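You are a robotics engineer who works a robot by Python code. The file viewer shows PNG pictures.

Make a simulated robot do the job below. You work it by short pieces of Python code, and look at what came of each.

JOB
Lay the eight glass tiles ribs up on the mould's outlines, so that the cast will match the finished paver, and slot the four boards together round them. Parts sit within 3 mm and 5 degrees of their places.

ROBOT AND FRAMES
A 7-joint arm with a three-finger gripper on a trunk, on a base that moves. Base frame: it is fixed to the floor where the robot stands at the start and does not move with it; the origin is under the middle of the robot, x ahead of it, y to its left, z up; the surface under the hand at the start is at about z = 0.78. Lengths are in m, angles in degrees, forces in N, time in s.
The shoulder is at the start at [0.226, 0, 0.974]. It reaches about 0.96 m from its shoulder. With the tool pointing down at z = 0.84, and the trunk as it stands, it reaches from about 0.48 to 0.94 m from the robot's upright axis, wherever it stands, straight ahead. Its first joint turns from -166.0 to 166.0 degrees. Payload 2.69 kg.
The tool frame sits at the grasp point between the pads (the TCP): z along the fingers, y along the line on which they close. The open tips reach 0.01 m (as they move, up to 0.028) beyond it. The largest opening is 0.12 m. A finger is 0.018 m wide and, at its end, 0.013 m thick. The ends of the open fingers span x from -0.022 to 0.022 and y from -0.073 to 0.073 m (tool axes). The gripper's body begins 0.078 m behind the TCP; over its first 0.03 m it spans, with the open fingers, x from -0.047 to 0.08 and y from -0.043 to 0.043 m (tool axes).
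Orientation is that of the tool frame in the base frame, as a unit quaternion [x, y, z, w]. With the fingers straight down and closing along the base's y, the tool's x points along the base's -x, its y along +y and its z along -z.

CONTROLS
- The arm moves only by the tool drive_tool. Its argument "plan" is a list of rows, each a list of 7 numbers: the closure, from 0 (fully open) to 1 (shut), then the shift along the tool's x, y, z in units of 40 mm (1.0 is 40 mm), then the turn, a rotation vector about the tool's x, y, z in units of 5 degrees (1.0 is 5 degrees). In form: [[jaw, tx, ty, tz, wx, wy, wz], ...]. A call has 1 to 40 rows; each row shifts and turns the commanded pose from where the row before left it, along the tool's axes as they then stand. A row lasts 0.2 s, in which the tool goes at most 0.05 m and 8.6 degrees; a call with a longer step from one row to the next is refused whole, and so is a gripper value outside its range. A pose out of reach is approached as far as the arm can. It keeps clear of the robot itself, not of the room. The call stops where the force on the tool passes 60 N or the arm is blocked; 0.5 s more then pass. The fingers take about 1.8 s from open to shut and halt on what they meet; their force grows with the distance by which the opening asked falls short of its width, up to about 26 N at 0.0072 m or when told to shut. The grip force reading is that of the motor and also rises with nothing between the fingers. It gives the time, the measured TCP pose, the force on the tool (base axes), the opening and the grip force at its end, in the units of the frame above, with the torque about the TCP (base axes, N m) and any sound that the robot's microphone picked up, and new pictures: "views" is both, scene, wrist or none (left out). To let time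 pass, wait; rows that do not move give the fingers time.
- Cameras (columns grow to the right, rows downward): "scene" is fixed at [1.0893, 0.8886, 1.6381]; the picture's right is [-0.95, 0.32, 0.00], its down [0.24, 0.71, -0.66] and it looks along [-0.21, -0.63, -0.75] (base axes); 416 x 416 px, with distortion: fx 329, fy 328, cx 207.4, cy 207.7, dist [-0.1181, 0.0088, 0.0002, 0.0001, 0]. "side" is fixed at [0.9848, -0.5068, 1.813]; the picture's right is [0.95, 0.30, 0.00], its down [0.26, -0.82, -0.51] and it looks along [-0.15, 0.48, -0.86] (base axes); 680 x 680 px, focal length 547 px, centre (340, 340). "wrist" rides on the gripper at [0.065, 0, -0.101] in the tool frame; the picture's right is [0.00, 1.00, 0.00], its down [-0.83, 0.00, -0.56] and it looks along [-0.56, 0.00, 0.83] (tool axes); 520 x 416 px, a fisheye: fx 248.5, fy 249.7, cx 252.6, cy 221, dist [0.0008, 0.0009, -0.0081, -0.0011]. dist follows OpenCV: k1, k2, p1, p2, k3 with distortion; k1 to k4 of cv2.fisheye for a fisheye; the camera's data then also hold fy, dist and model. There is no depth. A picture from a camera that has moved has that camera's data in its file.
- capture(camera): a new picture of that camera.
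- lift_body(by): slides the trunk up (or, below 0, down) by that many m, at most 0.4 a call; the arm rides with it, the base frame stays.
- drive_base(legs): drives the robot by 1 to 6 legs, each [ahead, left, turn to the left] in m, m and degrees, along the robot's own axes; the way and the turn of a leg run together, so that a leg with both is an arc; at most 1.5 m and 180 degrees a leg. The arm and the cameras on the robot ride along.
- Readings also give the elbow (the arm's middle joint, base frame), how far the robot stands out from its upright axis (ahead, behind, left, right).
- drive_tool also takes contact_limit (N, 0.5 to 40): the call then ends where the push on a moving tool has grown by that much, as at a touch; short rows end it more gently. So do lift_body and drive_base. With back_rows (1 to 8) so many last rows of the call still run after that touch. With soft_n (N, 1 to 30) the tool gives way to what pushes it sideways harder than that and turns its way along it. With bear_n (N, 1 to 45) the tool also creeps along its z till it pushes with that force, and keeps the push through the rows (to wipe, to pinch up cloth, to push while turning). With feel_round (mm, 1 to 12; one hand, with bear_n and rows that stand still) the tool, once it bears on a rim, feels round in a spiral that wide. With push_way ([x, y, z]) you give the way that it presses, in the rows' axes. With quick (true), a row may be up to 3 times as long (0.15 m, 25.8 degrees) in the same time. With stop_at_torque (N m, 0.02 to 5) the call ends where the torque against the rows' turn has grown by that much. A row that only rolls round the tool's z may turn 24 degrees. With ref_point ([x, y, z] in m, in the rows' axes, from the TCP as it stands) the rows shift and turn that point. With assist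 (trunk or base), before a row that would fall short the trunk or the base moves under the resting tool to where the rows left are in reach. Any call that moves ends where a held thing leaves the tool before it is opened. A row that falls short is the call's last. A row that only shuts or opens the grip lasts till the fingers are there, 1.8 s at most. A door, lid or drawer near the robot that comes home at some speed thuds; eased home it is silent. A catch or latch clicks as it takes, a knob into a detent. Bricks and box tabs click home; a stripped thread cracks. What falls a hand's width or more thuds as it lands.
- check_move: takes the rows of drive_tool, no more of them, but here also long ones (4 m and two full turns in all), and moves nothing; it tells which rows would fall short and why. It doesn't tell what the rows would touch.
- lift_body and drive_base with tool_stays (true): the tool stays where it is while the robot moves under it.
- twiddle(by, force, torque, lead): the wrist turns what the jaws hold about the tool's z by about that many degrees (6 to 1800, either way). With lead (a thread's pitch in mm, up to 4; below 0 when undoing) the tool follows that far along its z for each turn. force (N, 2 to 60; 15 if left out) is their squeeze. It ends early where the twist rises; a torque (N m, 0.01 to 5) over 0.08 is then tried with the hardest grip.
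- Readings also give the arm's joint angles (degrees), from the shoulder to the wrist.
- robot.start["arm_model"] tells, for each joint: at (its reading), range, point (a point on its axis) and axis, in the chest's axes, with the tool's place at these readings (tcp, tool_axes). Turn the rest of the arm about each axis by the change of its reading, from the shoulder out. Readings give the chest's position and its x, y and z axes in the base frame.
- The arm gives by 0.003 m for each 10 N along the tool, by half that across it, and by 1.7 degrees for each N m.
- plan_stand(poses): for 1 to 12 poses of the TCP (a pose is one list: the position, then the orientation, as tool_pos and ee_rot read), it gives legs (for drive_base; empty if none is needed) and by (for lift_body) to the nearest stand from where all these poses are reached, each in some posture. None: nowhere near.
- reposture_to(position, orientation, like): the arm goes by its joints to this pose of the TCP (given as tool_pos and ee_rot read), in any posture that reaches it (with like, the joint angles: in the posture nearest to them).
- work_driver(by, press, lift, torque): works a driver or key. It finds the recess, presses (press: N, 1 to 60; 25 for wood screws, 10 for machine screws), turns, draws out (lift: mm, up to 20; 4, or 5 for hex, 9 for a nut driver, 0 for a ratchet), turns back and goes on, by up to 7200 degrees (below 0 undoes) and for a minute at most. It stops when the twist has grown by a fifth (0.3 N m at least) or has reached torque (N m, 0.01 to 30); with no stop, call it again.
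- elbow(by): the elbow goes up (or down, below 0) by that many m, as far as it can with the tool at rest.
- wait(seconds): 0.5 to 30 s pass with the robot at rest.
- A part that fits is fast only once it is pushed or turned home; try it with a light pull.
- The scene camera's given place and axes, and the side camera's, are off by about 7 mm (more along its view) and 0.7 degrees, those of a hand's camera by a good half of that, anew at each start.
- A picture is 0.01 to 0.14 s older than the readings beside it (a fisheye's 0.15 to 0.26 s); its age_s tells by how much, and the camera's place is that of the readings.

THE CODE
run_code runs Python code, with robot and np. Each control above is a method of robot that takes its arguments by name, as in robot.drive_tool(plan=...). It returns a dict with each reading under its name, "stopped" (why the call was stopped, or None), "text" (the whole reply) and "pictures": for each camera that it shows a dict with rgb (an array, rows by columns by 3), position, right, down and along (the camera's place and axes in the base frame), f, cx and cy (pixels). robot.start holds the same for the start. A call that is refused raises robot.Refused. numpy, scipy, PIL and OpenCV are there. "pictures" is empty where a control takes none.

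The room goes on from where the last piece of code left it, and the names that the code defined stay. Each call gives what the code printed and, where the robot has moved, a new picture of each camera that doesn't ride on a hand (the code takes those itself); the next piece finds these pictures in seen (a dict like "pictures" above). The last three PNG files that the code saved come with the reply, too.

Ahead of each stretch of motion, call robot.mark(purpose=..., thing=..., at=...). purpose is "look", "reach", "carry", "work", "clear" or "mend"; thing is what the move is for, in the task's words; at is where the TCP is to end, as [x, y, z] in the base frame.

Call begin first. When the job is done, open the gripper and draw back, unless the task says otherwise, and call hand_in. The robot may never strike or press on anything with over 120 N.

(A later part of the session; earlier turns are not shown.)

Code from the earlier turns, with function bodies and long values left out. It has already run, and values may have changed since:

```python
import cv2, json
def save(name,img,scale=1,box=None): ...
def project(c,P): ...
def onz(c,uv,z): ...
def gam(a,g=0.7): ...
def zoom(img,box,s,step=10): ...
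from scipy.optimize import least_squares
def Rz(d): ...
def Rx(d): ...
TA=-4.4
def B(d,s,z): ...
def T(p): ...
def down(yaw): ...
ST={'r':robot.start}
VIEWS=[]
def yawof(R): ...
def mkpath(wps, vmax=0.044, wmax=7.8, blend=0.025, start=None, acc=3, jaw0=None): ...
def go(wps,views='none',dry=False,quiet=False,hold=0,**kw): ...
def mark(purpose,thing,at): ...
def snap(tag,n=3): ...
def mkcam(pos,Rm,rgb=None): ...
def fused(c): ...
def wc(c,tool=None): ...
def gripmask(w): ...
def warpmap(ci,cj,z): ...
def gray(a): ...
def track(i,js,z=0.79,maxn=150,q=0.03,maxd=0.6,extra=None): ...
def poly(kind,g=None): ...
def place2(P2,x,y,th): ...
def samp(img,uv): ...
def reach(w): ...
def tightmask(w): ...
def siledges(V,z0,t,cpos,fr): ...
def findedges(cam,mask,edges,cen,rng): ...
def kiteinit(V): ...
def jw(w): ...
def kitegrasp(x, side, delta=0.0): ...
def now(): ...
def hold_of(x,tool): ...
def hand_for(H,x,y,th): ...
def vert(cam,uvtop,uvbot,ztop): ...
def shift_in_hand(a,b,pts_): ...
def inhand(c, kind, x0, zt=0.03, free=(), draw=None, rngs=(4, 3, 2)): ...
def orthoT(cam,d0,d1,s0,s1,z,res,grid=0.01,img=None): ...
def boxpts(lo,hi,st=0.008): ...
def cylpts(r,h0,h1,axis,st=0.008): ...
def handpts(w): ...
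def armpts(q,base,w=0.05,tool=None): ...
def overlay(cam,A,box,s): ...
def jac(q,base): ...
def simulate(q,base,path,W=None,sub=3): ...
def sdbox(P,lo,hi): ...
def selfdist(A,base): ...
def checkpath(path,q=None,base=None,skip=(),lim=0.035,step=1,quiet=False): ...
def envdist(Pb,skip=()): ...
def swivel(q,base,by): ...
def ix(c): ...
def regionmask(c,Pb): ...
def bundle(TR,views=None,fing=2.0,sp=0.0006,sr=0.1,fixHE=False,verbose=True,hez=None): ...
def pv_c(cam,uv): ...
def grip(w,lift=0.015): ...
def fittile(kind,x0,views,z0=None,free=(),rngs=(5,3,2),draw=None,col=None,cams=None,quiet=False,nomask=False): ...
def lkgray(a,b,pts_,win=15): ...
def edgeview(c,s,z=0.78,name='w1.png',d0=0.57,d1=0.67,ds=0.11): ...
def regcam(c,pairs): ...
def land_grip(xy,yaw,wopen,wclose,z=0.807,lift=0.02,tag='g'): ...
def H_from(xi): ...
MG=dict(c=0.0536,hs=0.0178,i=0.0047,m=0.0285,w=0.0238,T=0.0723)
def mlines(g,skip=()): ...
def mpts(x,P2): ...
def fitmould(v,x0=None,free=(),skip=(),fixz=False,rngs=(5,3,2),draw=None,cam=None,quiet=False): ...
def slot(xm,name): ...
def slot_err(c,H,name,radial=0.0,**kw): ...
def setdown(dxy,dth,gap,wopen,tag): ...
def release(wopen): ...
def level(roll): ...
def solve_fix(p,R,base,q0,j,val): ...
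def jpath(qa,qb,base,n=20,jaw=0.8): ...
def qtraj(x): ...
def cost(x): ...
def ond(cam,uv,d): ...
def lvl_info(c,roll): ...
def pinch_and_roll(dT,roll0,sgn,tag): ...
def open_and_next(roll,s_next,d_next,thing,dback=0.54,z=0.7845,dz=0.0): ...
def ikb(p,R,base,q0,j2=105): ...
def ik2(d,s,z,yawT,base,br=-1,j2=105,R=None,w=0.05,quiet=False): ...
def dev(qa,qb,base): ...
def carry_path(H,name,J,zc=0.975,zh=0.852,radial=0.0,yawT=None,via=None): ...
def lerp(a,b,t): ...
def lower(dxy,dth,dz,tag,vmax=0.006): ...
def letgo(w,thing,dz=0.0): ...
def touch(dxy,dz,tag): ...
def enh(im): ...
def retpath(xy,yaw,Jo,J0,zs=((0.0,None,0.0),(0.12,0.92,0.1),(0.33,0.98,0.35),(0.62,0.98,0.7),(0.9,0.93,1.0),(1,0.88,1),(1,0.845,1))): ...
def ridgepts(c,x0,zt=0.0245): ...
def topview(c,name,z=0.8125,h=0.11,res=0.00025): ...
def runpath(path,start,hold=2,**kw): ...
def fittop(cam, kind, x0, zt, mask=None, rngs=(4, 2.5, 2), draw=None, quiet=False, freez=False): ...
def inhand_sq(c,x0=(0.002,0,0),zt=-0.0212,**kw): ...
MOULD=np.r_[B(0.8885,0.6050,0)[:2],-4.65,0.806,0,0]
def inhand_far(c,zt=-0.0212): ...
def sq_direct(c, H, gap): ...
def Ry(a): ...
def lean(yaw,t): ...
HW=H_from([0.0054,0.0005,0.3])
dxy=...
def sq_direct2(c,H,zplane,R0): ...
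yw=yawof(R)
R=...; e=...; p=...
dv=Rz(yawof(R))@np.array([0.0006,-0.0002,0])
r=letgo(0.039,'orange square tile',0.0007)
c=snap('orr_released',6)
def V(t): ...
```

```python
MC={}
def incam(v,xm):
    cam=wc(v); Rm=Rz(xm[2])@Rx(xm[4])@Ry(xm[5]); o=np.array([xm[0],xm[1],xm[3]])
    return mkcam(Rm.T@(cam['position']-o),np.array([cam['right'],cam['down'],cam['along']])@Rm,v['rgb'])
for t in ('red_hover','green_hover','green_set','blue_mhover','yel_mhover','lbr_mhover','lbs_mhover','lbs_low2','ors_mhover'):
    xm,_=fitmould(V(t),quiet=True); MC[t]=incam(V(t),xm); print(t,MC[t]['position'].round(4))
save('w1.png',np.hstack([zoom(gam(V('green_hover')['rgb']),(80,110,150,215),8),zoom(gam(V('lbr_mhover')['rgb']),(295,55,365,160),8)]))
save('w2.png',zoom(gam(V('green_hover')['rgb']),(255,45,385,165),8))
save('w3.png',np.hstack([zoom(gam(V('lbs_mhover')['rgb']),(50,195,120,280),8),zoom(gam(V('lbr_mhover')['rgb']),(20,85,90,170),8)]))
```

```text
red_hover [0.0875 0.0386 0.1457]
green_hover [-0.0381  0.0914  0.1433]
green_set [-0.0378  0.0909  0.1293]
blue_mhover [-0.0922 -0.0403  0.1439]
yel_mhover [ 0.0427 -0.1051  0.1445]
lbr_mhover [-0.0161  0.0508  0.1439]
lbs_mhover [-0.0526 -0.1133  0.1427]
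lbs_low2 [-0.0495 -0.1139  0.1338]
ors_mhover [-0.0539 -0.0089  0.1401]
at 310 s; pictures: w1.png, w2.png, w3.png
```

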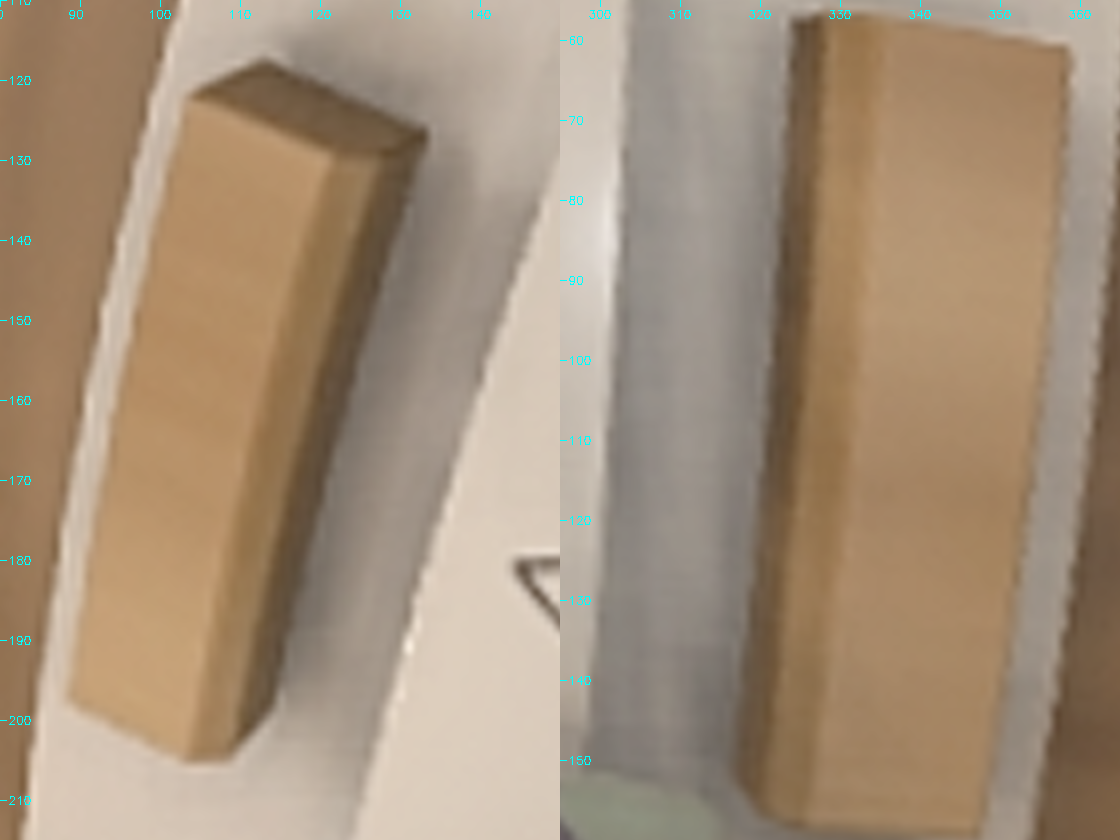

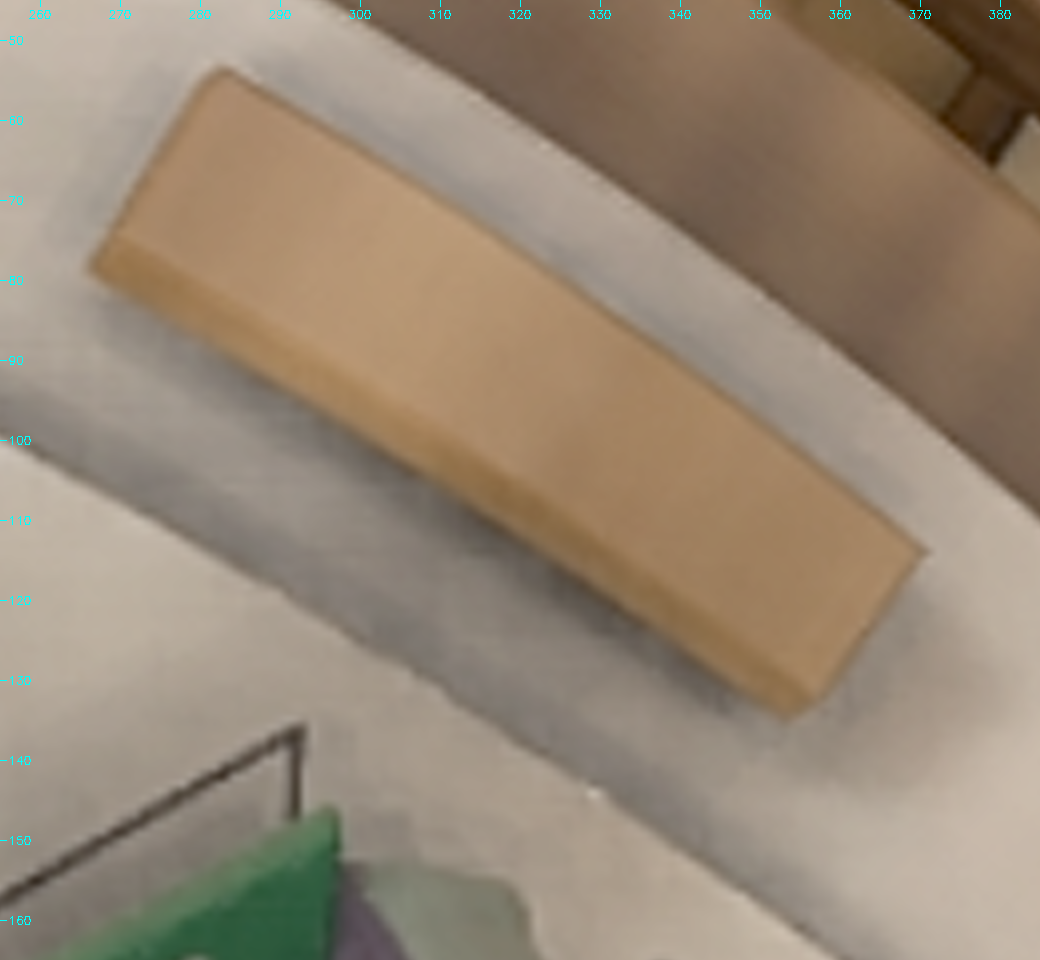

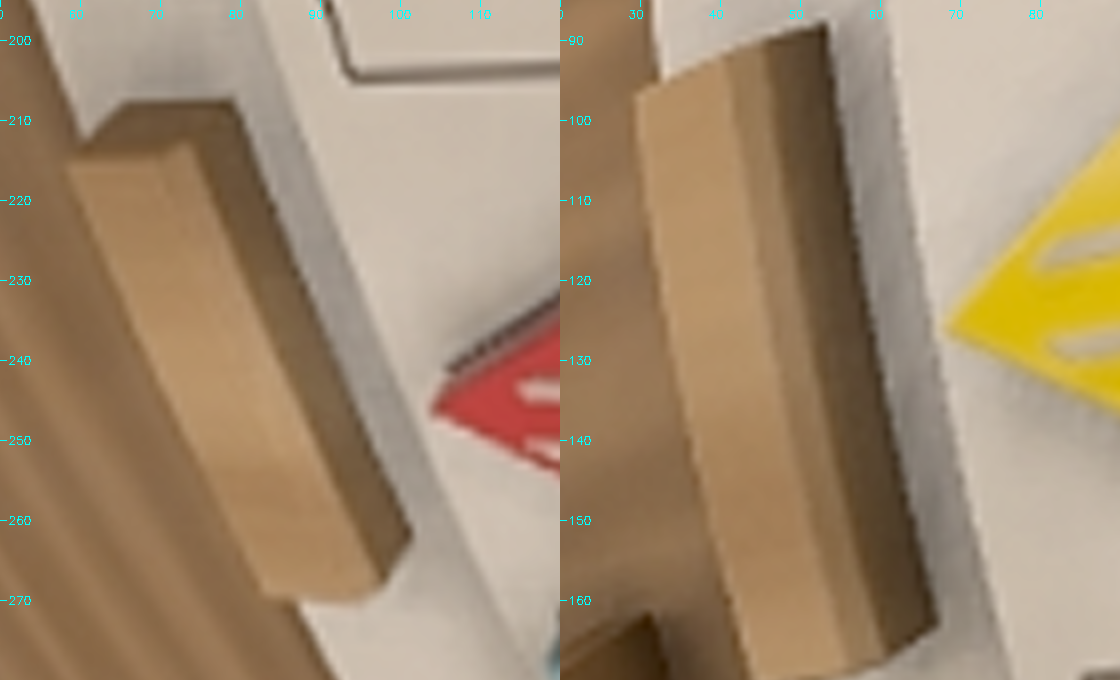

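```python
OBS=[('green_hover',2,(0,1),{'ob':(113,117.3),'ot':(103.3,122),'ct':(121.3,129.2),'cb':(127.5,129.7),'ib':(133.5,126.5)}),
('green_hover',2,(0,-1),{'ot':(88.3,197.5),'ct':(103,205.2),'cb':(109,205),'ib':(114.5,198.5)}),
('lbr_mhover',1,(-1,0),{'ib':(324,57.3),'cb':(327.7,56.3),'ct':(335.3,57),'ot':(358.7,60.7)}),
('lbr_mhover',1,(1,0),{'ib':(317,153),'cb':(320.7,158),'ct':(326,159),'ot':(347.8,159.5)}),
('green_hover',1,(-1,0),{'cb':(265.8,78.3),'ct':(269.5,73.7),'ot':(281.5,54)}),
('green_hover',1,(1,0),{'cb':(353.7,135),'ct':(357.5,132.3),'ot':(371,113.8)}),
('lbs_mhover',0,(0,-1),{'ob':(65.5,207.5),'ib':(79.3,207.3),'cb':(74.5,213),'ot':(58.3,215)}),
('lbs_mhover',0,(0,1),{'ib':(101.7,262.3),'cb':(98,268),'ot':(83,269.3)}),
('lbr_mhover',3,(-1,0),{'ib':(53.3,88),'cb':(45.5,90.3),'ct':(40,92.3),'ot':(29.3,96.7)}),
('lbr_mhover',3,(1,0),{'ib':(67.3,163),'cb':(60.7,167.3),'ct':(55.5,169.3)})]
def stoppt(x,k,e,nm):
    r0,r1,hl,zb,zt,ch,cv=x; u=np.array([np.cos(k*np.pi/2),np.sin(k*np.pi/2)])
    r,z={'ob':(r1,zb),'ot':(r1,zt),'ct':(r0+ch,zt),'cb':(r0,zt-cv),'ib':(r0,zb)}[nm]; return np.r_[u*r+np.array(e)*hl,z]
def f(x): return np.concatenate([project(MC[t],stoppt(x,k,e,nm)[None])[0]-uv for t,k,e,d in OBS for nm,uv in d.items()])
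s=least_squares(f,[0.091,0.107,0.031,-0.006,0.006,0.003,0.003],x_scale=1e-3); print('r0,r1,hl,zb,zt,ch,cv',(s.x*1000).round(2),'rms',np.sqrt(np.mean(s.fun**2)).round(2)); STOP=s.x
print(onz(MC['green_hover'],np.array([(255,99),(290,118.7),(330,144.3),(355,162),(149.5,131),(140,160),(131,191),(124.5,214)]),0.0)*1000)
print(onz(MC['lbr_mhover'],np.array([(303.6,58),(301.3,110),(298.8,148),(61.2,88),(69,140),(76,168)]),0.0)*1000)
save('w1.png',zoom(gam(V('orr_mhover')['rgb']),(215,250,450,325),5))
v=V('lbs_mhover'); save('w2.png',zoom(gam(V('lbr_mhover')['rgb']),(0,150,120,345),5))
```

```text
r0,r1,hl,zb,zt,ch,cv [ 91.8  108.59  30.16  -6.13   5.93   3.14   3.09] rms 0.43
[[-29.6853  78.8796   0.    ]
 [ -6.7015  78.8864   0.    ]
 [ 22.724   78.6601   0.    ]
 [ 44.1487  78.4258   0.    ]
 [-78.321   34.1177   0.    ]
 [-78.1043  13.0959   0.    ]
 [-77.9954 -12.2027   0.    ]
 [-78.4585 -34.0128   0.    ]]
[[-27.6702  78.4231   0.    ]
 [  2.8914  78.4891   0.    ]
 [ 26.1478  78.532    0.    ]
 [-27.3089 -78.0999   0.    ]
 [ 11.1409 -78.7982   0.    ]
 [ 32.9696 -78.5291   0.    ]]
at 310 s; pictures: w1.png, w2.png
```

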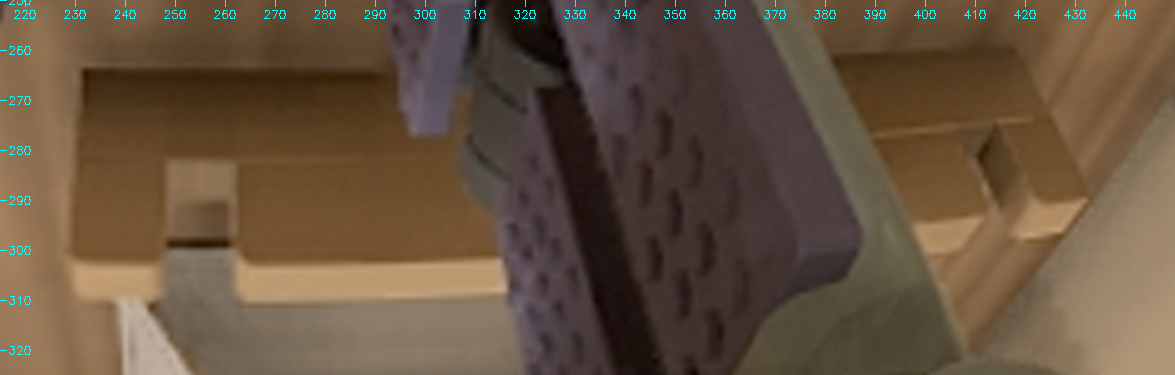

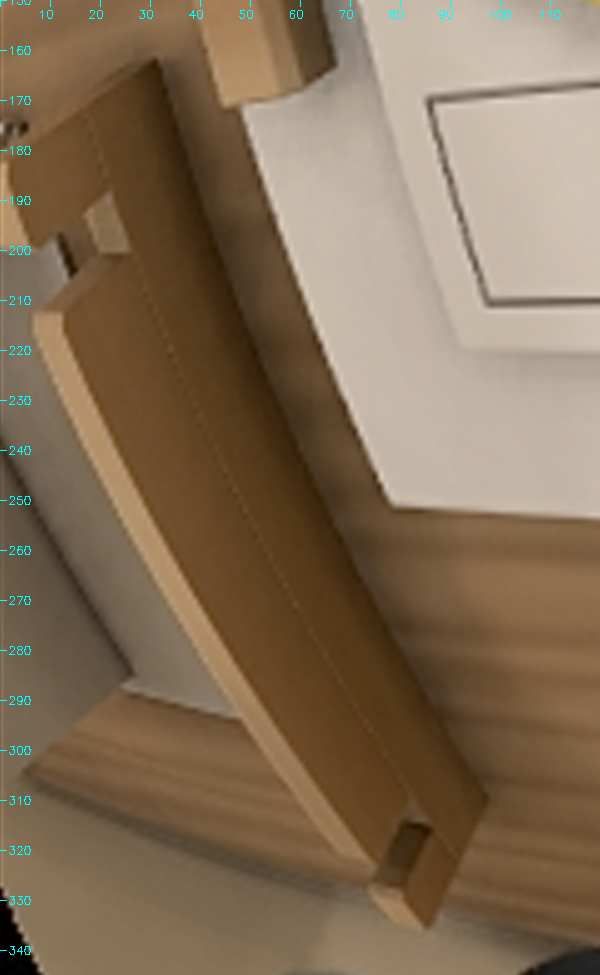

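```python
p,R=now(); J0=ST['jaw']; Jb=jw(0.032)
wp=[(p+[0,0,0.03],R,J0),(B(0.965,0.51,0.89),down(-45+TA),Jb),(B(0.99,0.455,0.885),down(TA),Jb),(B(0.995,0.448,0.872),down(TA),Jb)]
path=mkpath(wp,vmax=0.034,wmax=8.3,acc=3,blend=0.008); qs,best=checkpath(path); print([T(x[0]).round(3).tolist() for x in path[:3]])
if min([v[0] for k,v in best.items() if k not in (('fing','mould'),('fing','b1'))]+[1])>0.018:
    mark('reach','first slots-up board',B(0.998,0.434,0.831))
    r=go(wp,start=(p,R),vmax=0.034,wmax=8.3,acc=3,blend=0.008,hold=2)
    c=snap('b1_hover',6); save('w1.png',zoom(gam(c['rgb']),(0,0,520,416),2.4,20))
```

```text
15 rows q [ -80.  101.   83.  118. -103.  -90.  -38.] elb [0.69  0.642 1.097] err 0.0000 margin [ 68.  22.  64.  29.  60.  16. 102.] self 0.148 {'fing-mould': (11, 0), 'fing-b1': (19, 14), 'fing-stand': (22, 14), 'body-stand': (22, 14)}
[[0.941, 0.555, 0.847], [0.94, 0.554, 0.864], [0.944, 0.547, 0.871]]
t=313.7 stop: None | p [1.0278 0.3716 0.8716] T [0.9963 0.4494 0.8716] yaw -4.4 zax [-0.006  0.    -1.   ] | F [0.0, 0.7, 0.3] w 0.0327 gf 0.0 | q [-80.3, 99.8, 83.7, 118.1, -101.7, -91.1, -38.2] elbT [0.695 0.642 1.093] chz 1.0293
   >> mean force: [0.12, 0.14, -0.14]
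   >> joints allow a turn about the tool's z of: [210.0, -130.0]
   err mm [ 1.4  1.3 -0.4] deg [0.01 0.34 0.04]
at 314 s; pictures: scene, side, w1.png
```

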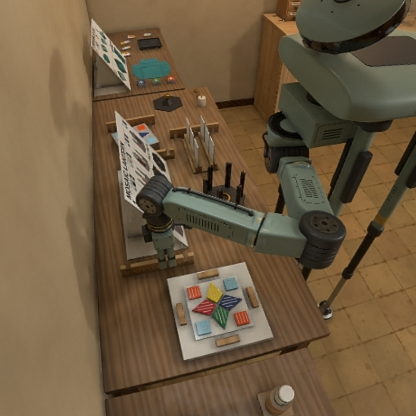

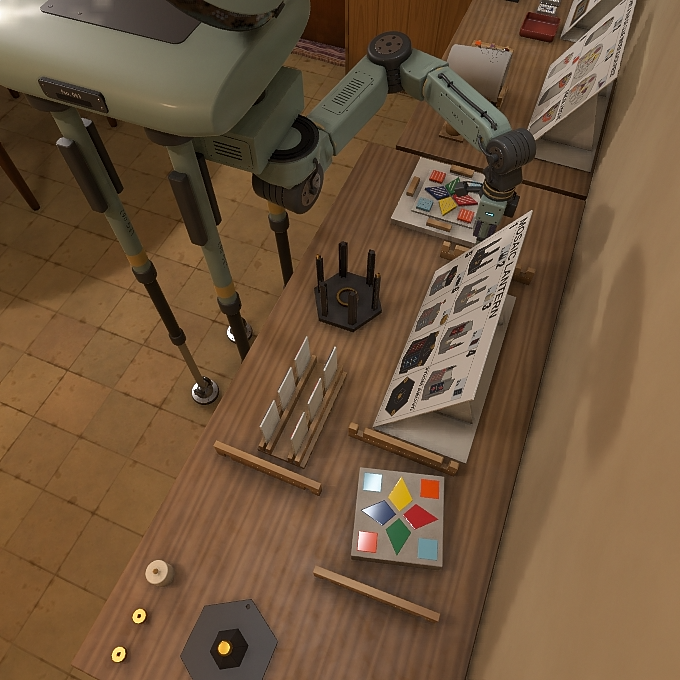

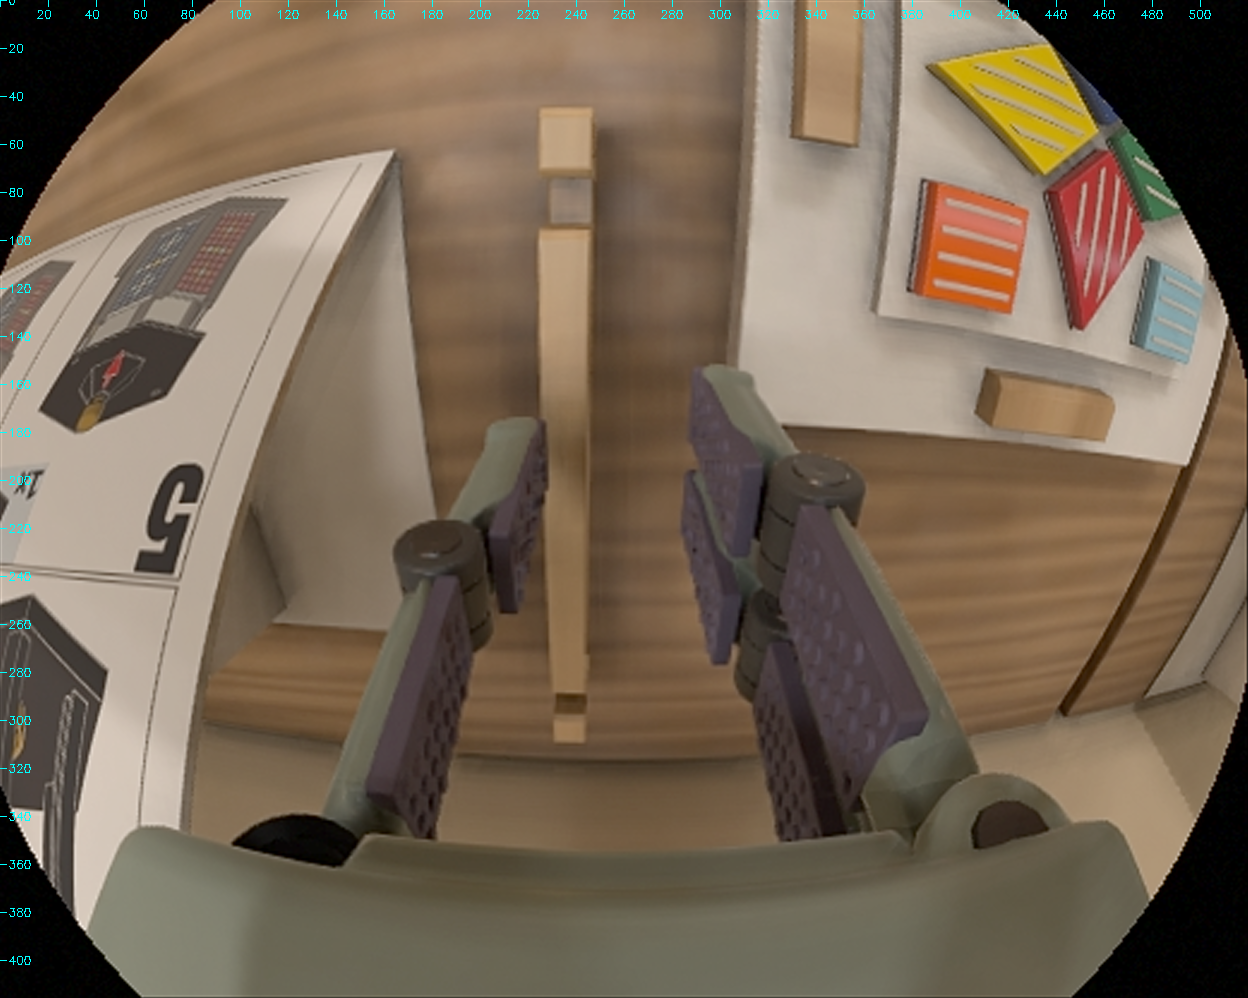

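```python
save('w1.png',np.hstack([zoom(gam(c['rgb']),(210,35,265,135),9,5),zoom(gam(c['rgb']),(210,220,265,320),9,5)]))
cam=wc(c)
def onplane(cam,uv,p0,n):
    P=onz(cam,np.array(uv,float),0.0); o=cam['position']; D=P-o; D*=np.where(D@cam['along']<0,-1,1)[:,None]; return o+D*(((p0-o)@n)/(D@n))[:,None]
a_=B(0.918,0,0.785); b_=B(1.067,0,1.047); u_=(b_-a_); nL=np.cross(u_,B(0,1,0)); nL/=np.linalg.norm(nL)
print(np.array([T(x) for x in onplane(cam,[(164.5,62.5),(133,120),(108,185),(90,250),(80,330)],a_,nL)]))
print([T(x) for x in onz(cam,np.array([(166,65),(174,140),(181,210)]),0.782)])
cam['rgb']=gam(cam['rgb']); save('w2.png',orthoT(cam,0.89,1.15,0.40,0.47,0.825,0.00025,0.01))
```

```text
[[0.9203 0.3827 0.789 ]
 [0.9531 0.3822 0.8467]
 [0.9742 0.3832 0.8839]
 [0.9892 0.3836 0.9102]
 [1.0045 0.3853 0.9371]]
[array([0.9219, 0.3813, 0.782 ]), array([0.9827, 0.3833, 0.782 ]), array([1.0481, 0.3812, 0.782 ])]
at 314 s; pictures: w1.png, w2.png
```

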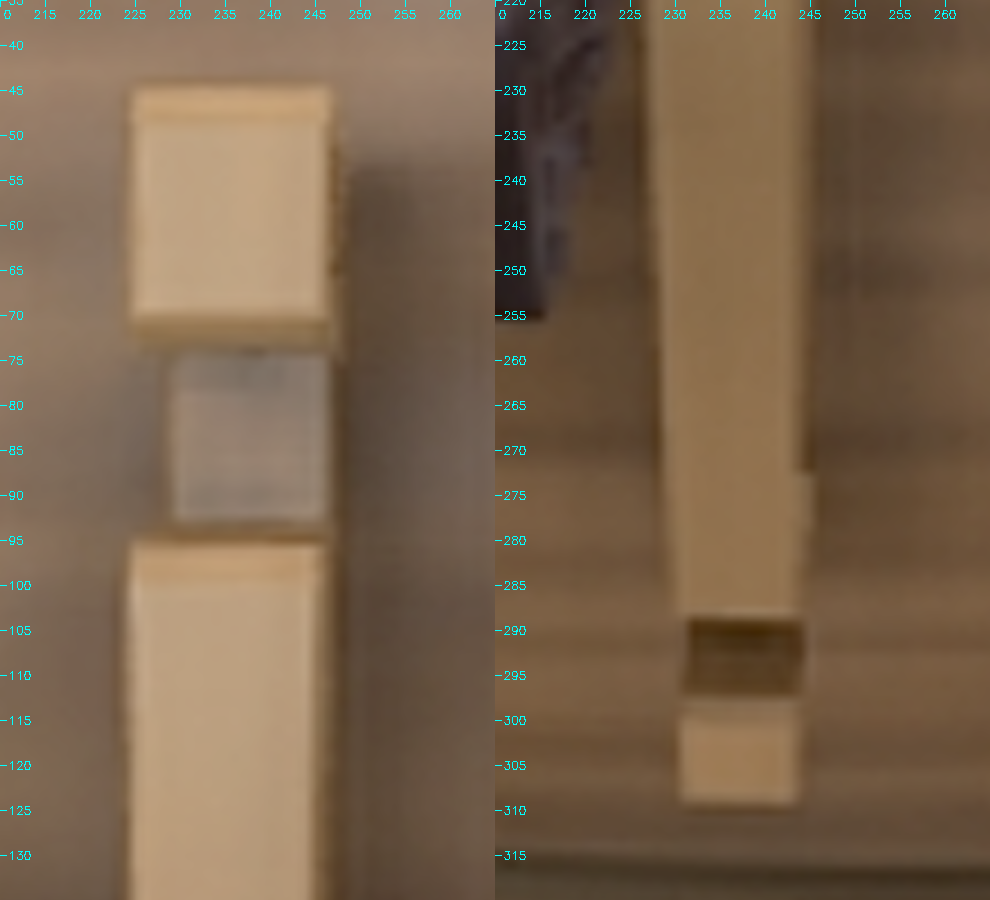

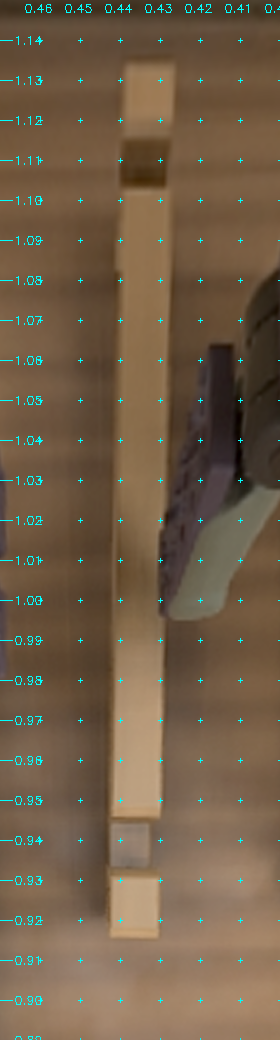

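```python
MD=dict(hp=0.0785,hb=0.116,r0=0.0918,r1=0.1086,hl=0.0302,zb=-0.0061,zt=0.0059,ch=0.0031)
def msegs(g,cp):
    # edges in the mould frame; cp: camera in that frame. Returns (P0,P1,n samples,inside point)
    S=[]
    for k in range(4):
        u=np.array([np.cos(k*np.pi/2),np.sin(k*np.pi/2),0]); v=np.array([-u[1],u[0],0]); Z=np.array([0,0,1.]); cu,cv=cp@u,cp@v
        S.append((u*g['hb']-v*(g['hb']-.004)+Z*g['zb'],u*g['hb']+v*(g['hb']-.004)+Z*g['zb'],30,'base%d'%k))
        S.append((u*g['hp']-v*(g['hp']-.003),u*g['hp']+v*(g['hp']-.003),22,'pad%d'%k))
        z=g['zb'] if cu>g['r1'] else g['zt']; S.append((u*g['r1']-v*(g['hl']-.003)+Z*z,u*g['r1']+v*(g['hl']-.003)+Z*z,10,'so%d'%k))
        z=g['zb'] if cu<g['r0'] else g['zt']-g['ch']; S.append((u*g['r0']-v*(g['hl']-.003)+Z*z,u*g['r0']+v*(g['hl']-.003)+Z*z,10,'si%d'%k))
        for e in (-1,1):
            z=g['zb'] if cv*e>g['hl'] else g['zt']; S.append((u*(g['r0']+.005)+v*e*g['hl']+Z*z,u*(g['r1']-.002)+v*e*g['hl']+Z*z,4,'se%d'%k))
    return S
def segpts(S):
    P=np.vstack([a+np.linspace(0,1,n)[:,None]*(b-a) for a,b,n,_ in S]); E=np.vstack([np.tile((b-a)/np.linalg.norm(b-a),(n,1)) for a,b,n,_ in S]); return P,E,sum([[s[3]]*s[2] for s in S],[])
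def search(img,uv,tg,mask,rng,thr=9):
    nn=np.c_[tg[:,1],-tg[:,0]]; o=np.arange(-rng-1.5,rng+1.51,0.25); ob=[]
    for k in range(len(uv)):
        if not np.isfinite(uv[k]).all(): continue
        L=uv[k]+o[:,None]*nn[k]
        if L.min()<2 or L[:,0].max()>img.shape[1]-3 or L[:,1].max()>img.shape[0]-3 or not mask[np.round(L[:,1]).astype(int),np.round(L[:,0]).astype(int)].all(): continue
        cc=(samp(img,L)+samp(img,L+tg[k])+samp(img,L-tg[k]))/3; gm=np.linalg.norm(cc[4:]-cc[:-4],axis=1); oo=o[2:-2]
        j=np.argmax(gm*(1-0.08*np.abs(oo)))
        if gm[j]<thr or j<3 or j>len(oo)-4: continue
        wv=np.clip(gm[j-3:j+4]-gm[j]*0.6,0,None); ob.append((k,uv[k]+nn[k]*(wv*oo[j-3:j+4]).sum()/wv.sum(),nn[k]))
    return np.array([b[0] for b in ob],int),np.array([b[1] for b in ob]),np.array([b[2] for b in ob])
def mR(x): return Rz(x[2])@Rx(x[4])@Ry(x[5])
def m2w(x,P): return P@mR(x).T+[x[0],x[1],x[3]]
def hullmask(cam,boxes,pad=3):
    m=np.zeros((416,520),np.uint8)
    for P in boxes:   # P: 8 corners, first four at one end
        for t0,t1 in zip(np.linspace(0,1,13)[:-1],np.linspace(0,1,13)[1:]):
            Q=np.vstack([P[:4]+(P[4:]-P[:4])*t0,P[:4]+(P[4:]-P[:4])*t1]); U=project(cam,Q)
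            if np.isfinite(U).all() and np.abs(U).max()<3000: cv2.fillConvexPoly(m,cv2.convexHull(np.round(U).astype(np.int32)),1)
    return cv2.dilate(m,np.ones((2*pad+1,2*pad+1),np.uint8))>0
def fitm2(v,x0=None,free=(),occ=(),rngs=(5,3,2,1.5),draw=None,cam=None,quiet=False,fix=False,sz=0.002,st=0.3):
    cam=cam or wc(v); mask=tightmask(v['w'])&~hullmask(cam,occ) if len(occ) else tightmask(v['w']); x=np.r_[MOULD if x0 is None else x0,[MD[k] for k in free]]; xi=x.copy(); img=cam['rgb']
    def geo(x): g=dict(MD); g.update(zip(free,x[6:])); return g
    cp=mR(x).T@(cam['position']-[x[0],x[1],x[3]])
    for rng in rngs:
        P,E,nm=segpts(msegs(geo(x),cp)); uv=project(cam,m2w(x,P)); tg=project(cam,m2w(x,P+E*1e-4))-uv; tg/=np.linalg.norm(tg,axis=1,keepdims=True)
        kk,U,N=search(img,uv,tg,mask,rng)
        def f(x):
            P=segpts(msegs(geo(x),cp))[0]; pr=np.r_[(x[3]-xi[3])/sz,(x[4:6]-xi[4:6])/st]
            if fix: pr=np.r_[(x[:6]-xi[:6])*[1e6,1e6,1e3,1e6,1e3,1e3]]
            return np.r_[((project(cam,m2w(x,P[kk]))-U)*N).sum(1),pr]
        s=least_squares(f,x,loss='cauchy' if rng<3 else 'soft_l1',f_scale=0.4,x_scale=np.r_[1e-3,1e-3,1,1e-3,1,1,[1e-3]*len(free)]) if not fix else least_squares(lambda y:f(np.r_[xi[:6],y])[:-6],x[6:],loss='soft_l1',f_scale=0.3,x_scale=1e-3)
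        x=s.x if not fix else np.r_[xi[:6],s.x]
    res=f(x)[:len(kk)]
    if not quiet: print('mould2 T',T([x[0],x[1],x[3]]),'th %.2f'%x[2],'tilt',x[4:6].round(2),'n',len(kk),'med %.2f'%np.median(np.abs(res)),{k:round(float(geo(x)[k]),5) for k in free})
    if draw:
        im=zoom(gam(img),(0,0,520,416),2.4,0)
        for q,e in zip(U,res): cv2.circle(im,(int(round(q[0]*2.4)),int(round(q[1]*2.4))),2,(0,255,0) if abs(e)<0.6 else (255,0,0),-1)
        save(draw,im)
    return x[:6],geo(x)
for t in ('red_hover','green_hover','blue_mhover','lbs_mhover','lbr_mhover'):
    xm,_=fitmould(V(t)); fitm2(V(t),xm,free=('hb','hp','r1','hl'),fix=True,draw='w1.png' if t=='green_hover' else None)
```

```text
mould T [0.8879 0.6034 0.8066] th -4.59 tilt [-0.01  0.05] n 135 rms 0.16 {}
mould2 T [0.8879 0.6034 0.8066] th -4.59 tilt [-0.01  0.05] n 199 med 0.20 {'hb': 0.11848, 'hp': 0.07833, 'r1': 0.10901, 'hl': 0.03033}
mould T [0.8894 0.6038 0.8055] th -4.64 tilt [ 0.09 -0.08] n 121 rms 0.14 {}
mould2 T [0.8894 0.6038 0.8055] th -4.64 tilt [ 0.09 -0.08] n 201 med 0.16 {'hb': 0.11853, 'hp': 0.07846, 'r1': 0.10889, 'hl': 0.03017}
mould T [0.8882 0.606  0.8065] th -4.66 tilt [0.18 0.06] n 94 rms 0.12 {}
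mould2 T [0.8882 0.606  0.8065] th -4.66 tilt [0.18 0.06] n 206 med 0.21 {'hb': 0.11856, 'hp': 0.07844, 'r1': 0.10894, 'hl': 0.03028}
mould T [0.8887 0.6082 0.8065] th -4.04 tilt [0.3 0.1] n 83 rms 0.16 {}
mould2 T [0.8887 0.6082 0.8065] th -4.04 tilt [0.3 0.1] n 186 med 0.22 {'hb': 0.11883, 'hp': 0.07847, 'r1': 0.10898, 'hl': 0.0303}
mould T [0.8897 0.6045 0.8057] th -4.59 tilt [ 0.3  -0.23] n 101 rms 0.14 {}
mould2 T [0.8897 0.6045 0.8057] th -4.59 tilt [ 0.3  -0.23] n 142 med 0.14 {'hb': 0.11813, 'hp': 0.0783, 'r1': 0.10895, 'hl': 0.03005}
at 314 s; pictures: w1.png
```

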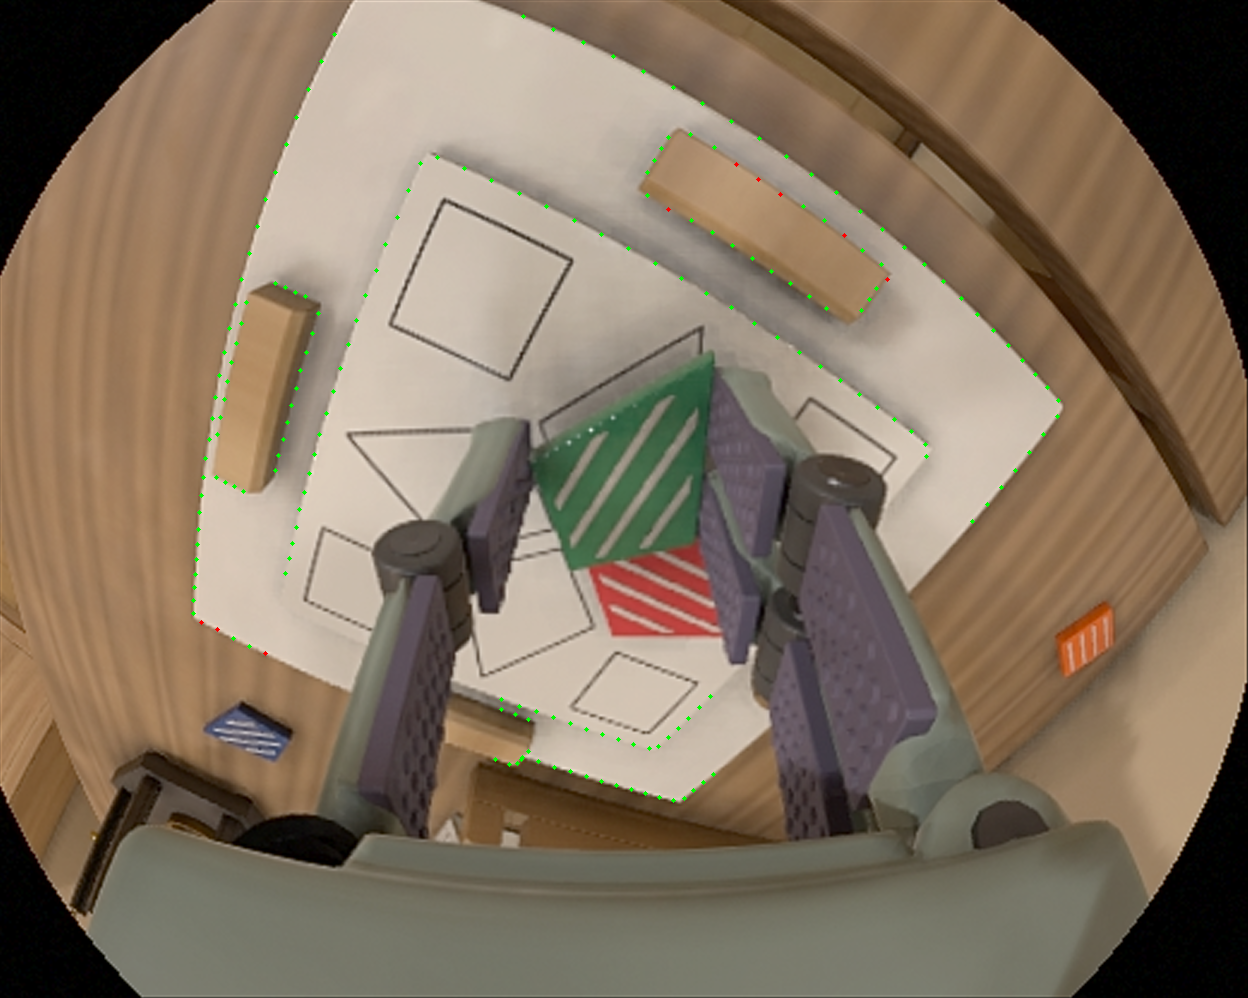

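```python
MD.update(hb=0.1185,hp=0.0784,r1=0.10895,hl=0.03025)
XM={}
for t in ('b1_hover','orr_mhover','lbr_mhover'):
    xm,_=fitm2(V(t),draw='w1.png' if t=='b1_hover' else None); MC[t]=incam(V(t),xm); XM[t]=xm
# picks: (along code, side, height code)
PB={'b1_hover':[(('e',-1),-1,'c',(224.7,44.7)),(('e',-1),1,'c',(246.7,44.7)),(('ec',-1),-1,'t',(224.7,48.7)),(('ec',-1),1,'t',(246.3,48.7)),(('soc',-1),-1,'t',(224.7,70)),(('soc',-1),1,'t',(246,70)),(('so',-1),-1,'c',(225.3,73.7)),(('si',-1),-1,'c',(224.9,95)),(('si',-1),1,'c',(245.7,95)),(('sic',-1),-1,'t',(224.5,99.7)),(('sic',-1),1,'t',(245.2,99.7)),
 (('sic',1),-1,'t',(230.5,288.5)),(('sic',1),1,'t',(243.5,288.5)),(('so',1),-1,'c',(230.7,297.3)),(('so',1),1,'c',(243.4,297.3)),(('soc',1),-1,'t',(230.5,300.5)),(('ec',1),-1,'t',(230.7,309.2)),(('ec',1),1,'t',(243.2,309.2)),(('so',-1),-1,'s',(229.2,73.9)),(('si',-1),-1,'s',(229.2,92.7))],
'orr_mhover':[(('e',-1),1,'b',(231.3,263.7)),(('so',-1),1,'s',(248.3,281.8)),(('si',-1),1,'s',(262,281.8)),(('e',1),1,'b',(418.3,259.5)),(('si',1),1,'s',(407.7,275.5)),(('so',1),1,'s',(414.5,274.7)),(('e',1),1,'c',(432.8,289.3)),(('e',-1),1,'c',(228.8,300.7))],
'lbr_mhover':[(('e',-1),1,'b',(31,161.7)),(('e',1),1,'b',(97.7,309.3)),(('so',-1),1,'s',(22,188.3)),(('si',-1),1,'s',(26.3,200.3)),(('sic',-1),1,'t',(12.7,212.7)),(('sic',-1),-1,'t',(6.5,213)),(('ec',1),1,'t',(86,336)),(('si',1),1,'s',(82.7,309.7)),(('so',1),1,'s',(86.7,315))]}
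def bpt(x,a,sd,h):
    X,Y,th,L,t,zt,zb,sc,sw,sdp,ch=x; u={'e':L/2,'ec':L/2-ch,'so':sc+sw/2,'soc':sc+sw/2+ch,'si':sc-sw/2,'sic':sc-sw/2-ch}[a[0]]*a[1]; z={'t':zt,'c':zt-ch,'s':zt-sdp,'b':zb}[h]
    return np.r_[place2(np.array([[u,sd*t/2]]),X,Y,th)[0],z]
def f(x): return np.concatenate([project(MC[t],bpt(x,a,sd,h)[None])[0]-uv for t in PB for a,sd,h,uv in PB[t]])
s=least_squares(f,[0.135,-0.169,0,0.215,0.012,0.019,-0.026,0.085,0.013,0.022,0.002],x_scale=[1e-3,1e-3,1]+[1e-3]*8,loss='soft_l1',f_scale=0.5); xb1=s.x
print('X,Y,th,L,t,zt,zb,sc,sw,sdp,ch',(s.x*np.r_[1e3,1e3,1,[1e3]*8]).round(2),'rms',np.sqrt(np.mean(s.fun**2)).round(2)); print(s.fun.round(1))
```

```text
mould2 T [0.8879 0.6048 0.8076] th -4.65 tilt [-0.02  0.34] n 130 med 0.18 {}
mould2 T [0.8877 0.6031 0.8061] th -4.70 tilt [ 0.14 -0.  ] n 134 med 0.12 {}
mould2 T [0.8899 0.6045 0.8054] th -4.67 tilt [ 0.13 -0.02] n 141 med 0.15 {}
X,Y,th,L,t,zt,zb,sc,sw,sdp,ch [ 137.62 -169.37   -0.76  218.27   11.72   20.07  -25.4    85.57   12.61   23.16    2.29] rms 0.64
[ 0.7  0.2 -0.   0.1  0.2 -0.3  0.2 -0.4 -0.1  0.  -0.1 -0.  -0.2  0.2  0.1  0.2 -0.2  0.2  0.1 -0.3  0.1 -0.2 -0.5  0.3 -0.2  0.7  0.1 -0.1 -0.1  0.3  0.2
  0.1  0.5 -0.6  0.1 -0.2 -0.6 -0.  -0.7 -0.2  0.1  0.  -0.1 -0.1 -0.4 -0.  -0.7  0.1 -2.   0.1 -0.3  0.1 -0.3 -1.5 -0.3 -1.   0.3  0.1  0.4  1.3  0.   0.1
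 -0.1 -0.  -0.1  2.9  0.2  2.6 -0.4 -0.1  0.3  0.   0.3  0.6]
at 314 s; pictures: w1.png
```

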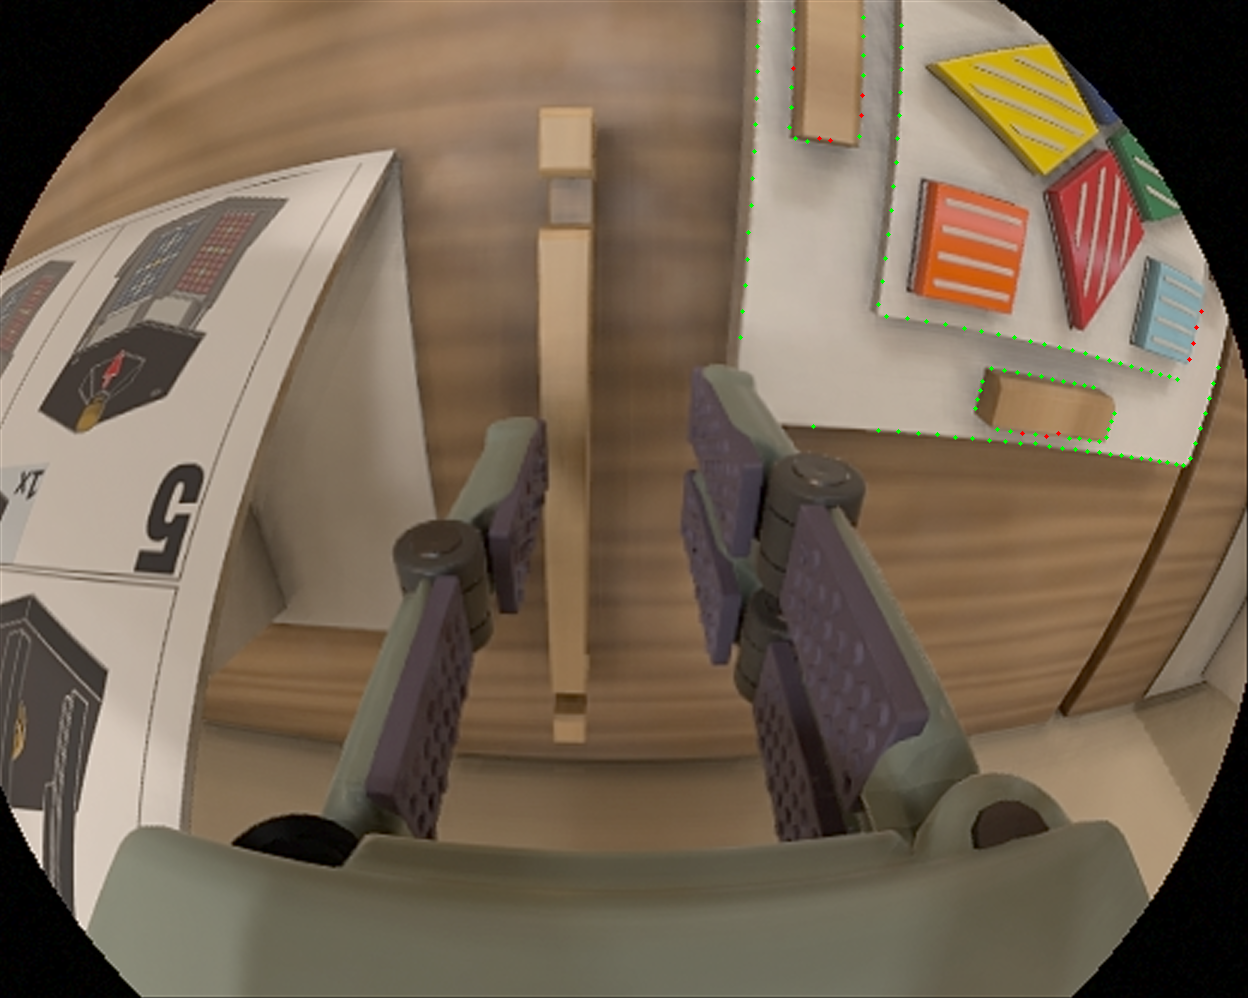

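```python
BD=dict(L=0.218,t=0.012,h=0.0453,sc=0.0853,sw=0.0128,sd=0.023,ch=0.0023)
xm=XM['b1_hover']; cen=m2w(xm,np.array([[xb1[0],xb1[1],xb1[5]]]))[0]; yaw=xm[2]+xb1[2]; print(T(cen),yaw)
fw=Rz(yaw)@np.array([1,0,0.]); lf=Rz(yaw)@np.array([0,1,0.]); pg=cen-fw*0.022+[0,0,0.006]+lf*0.0002; print(T(pg))
Jb=jw(0.028)
wp=[(pg+[0,0,0.030]+lf*0.001,down(yaw),Jb),(pg,down(yaw),Jb)]
checkpath(mkpath(wp,vmax=0.012,blend=0.003))
r=go(wp,start=now(),vmax=0.012,blend=0.003,hold=2)
c=snap('b1_down',4); save('w1.png',zoom(gam(c['rgb']),(0,0,520,416),2.4,20))
```

```text
[1.0249 0.4348 0.8269] -5.411962454052302
[1.0029 0.4354 0.8329]
6 rows q [-78.  97.  88. 118. -97. -88. -39.] elb [0.706 0.642 1.076] err 0.0000 margin [ 85.  24.  59.  29.  63.  24. 133.] self 0.165 {'fing-stand': (10, 5), 'fing-b1': (6, 3), 'body-stand': (9, 5), 'fing-mould': (25, 5)}
t=315.4 stop: None | p [1.0329 0.3575 0.8321] T [1.0024 0.4357 0.8321] yaw -5.5 zax [ 0.004 -0.    -1.   ] | F [-0.3, -0.7, -0.9] w 0.028 gf 0.0 | q [-78.3, 97.4, 88.3, 119.1, -97.3, -87.7, -39.6] elbT [0.704 0.644 1.078] chz 1.0292
   >> mean force: [0.46, 0.06, 0.16]
   >> joints allow a turn about the tool's z of: [210.0, -130.0]
   err mm [-0.5  0.3 -0.8] deg [-0.01 -0.23 -0.09]
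at 315 s; pictures: scene, side, w1.png
```

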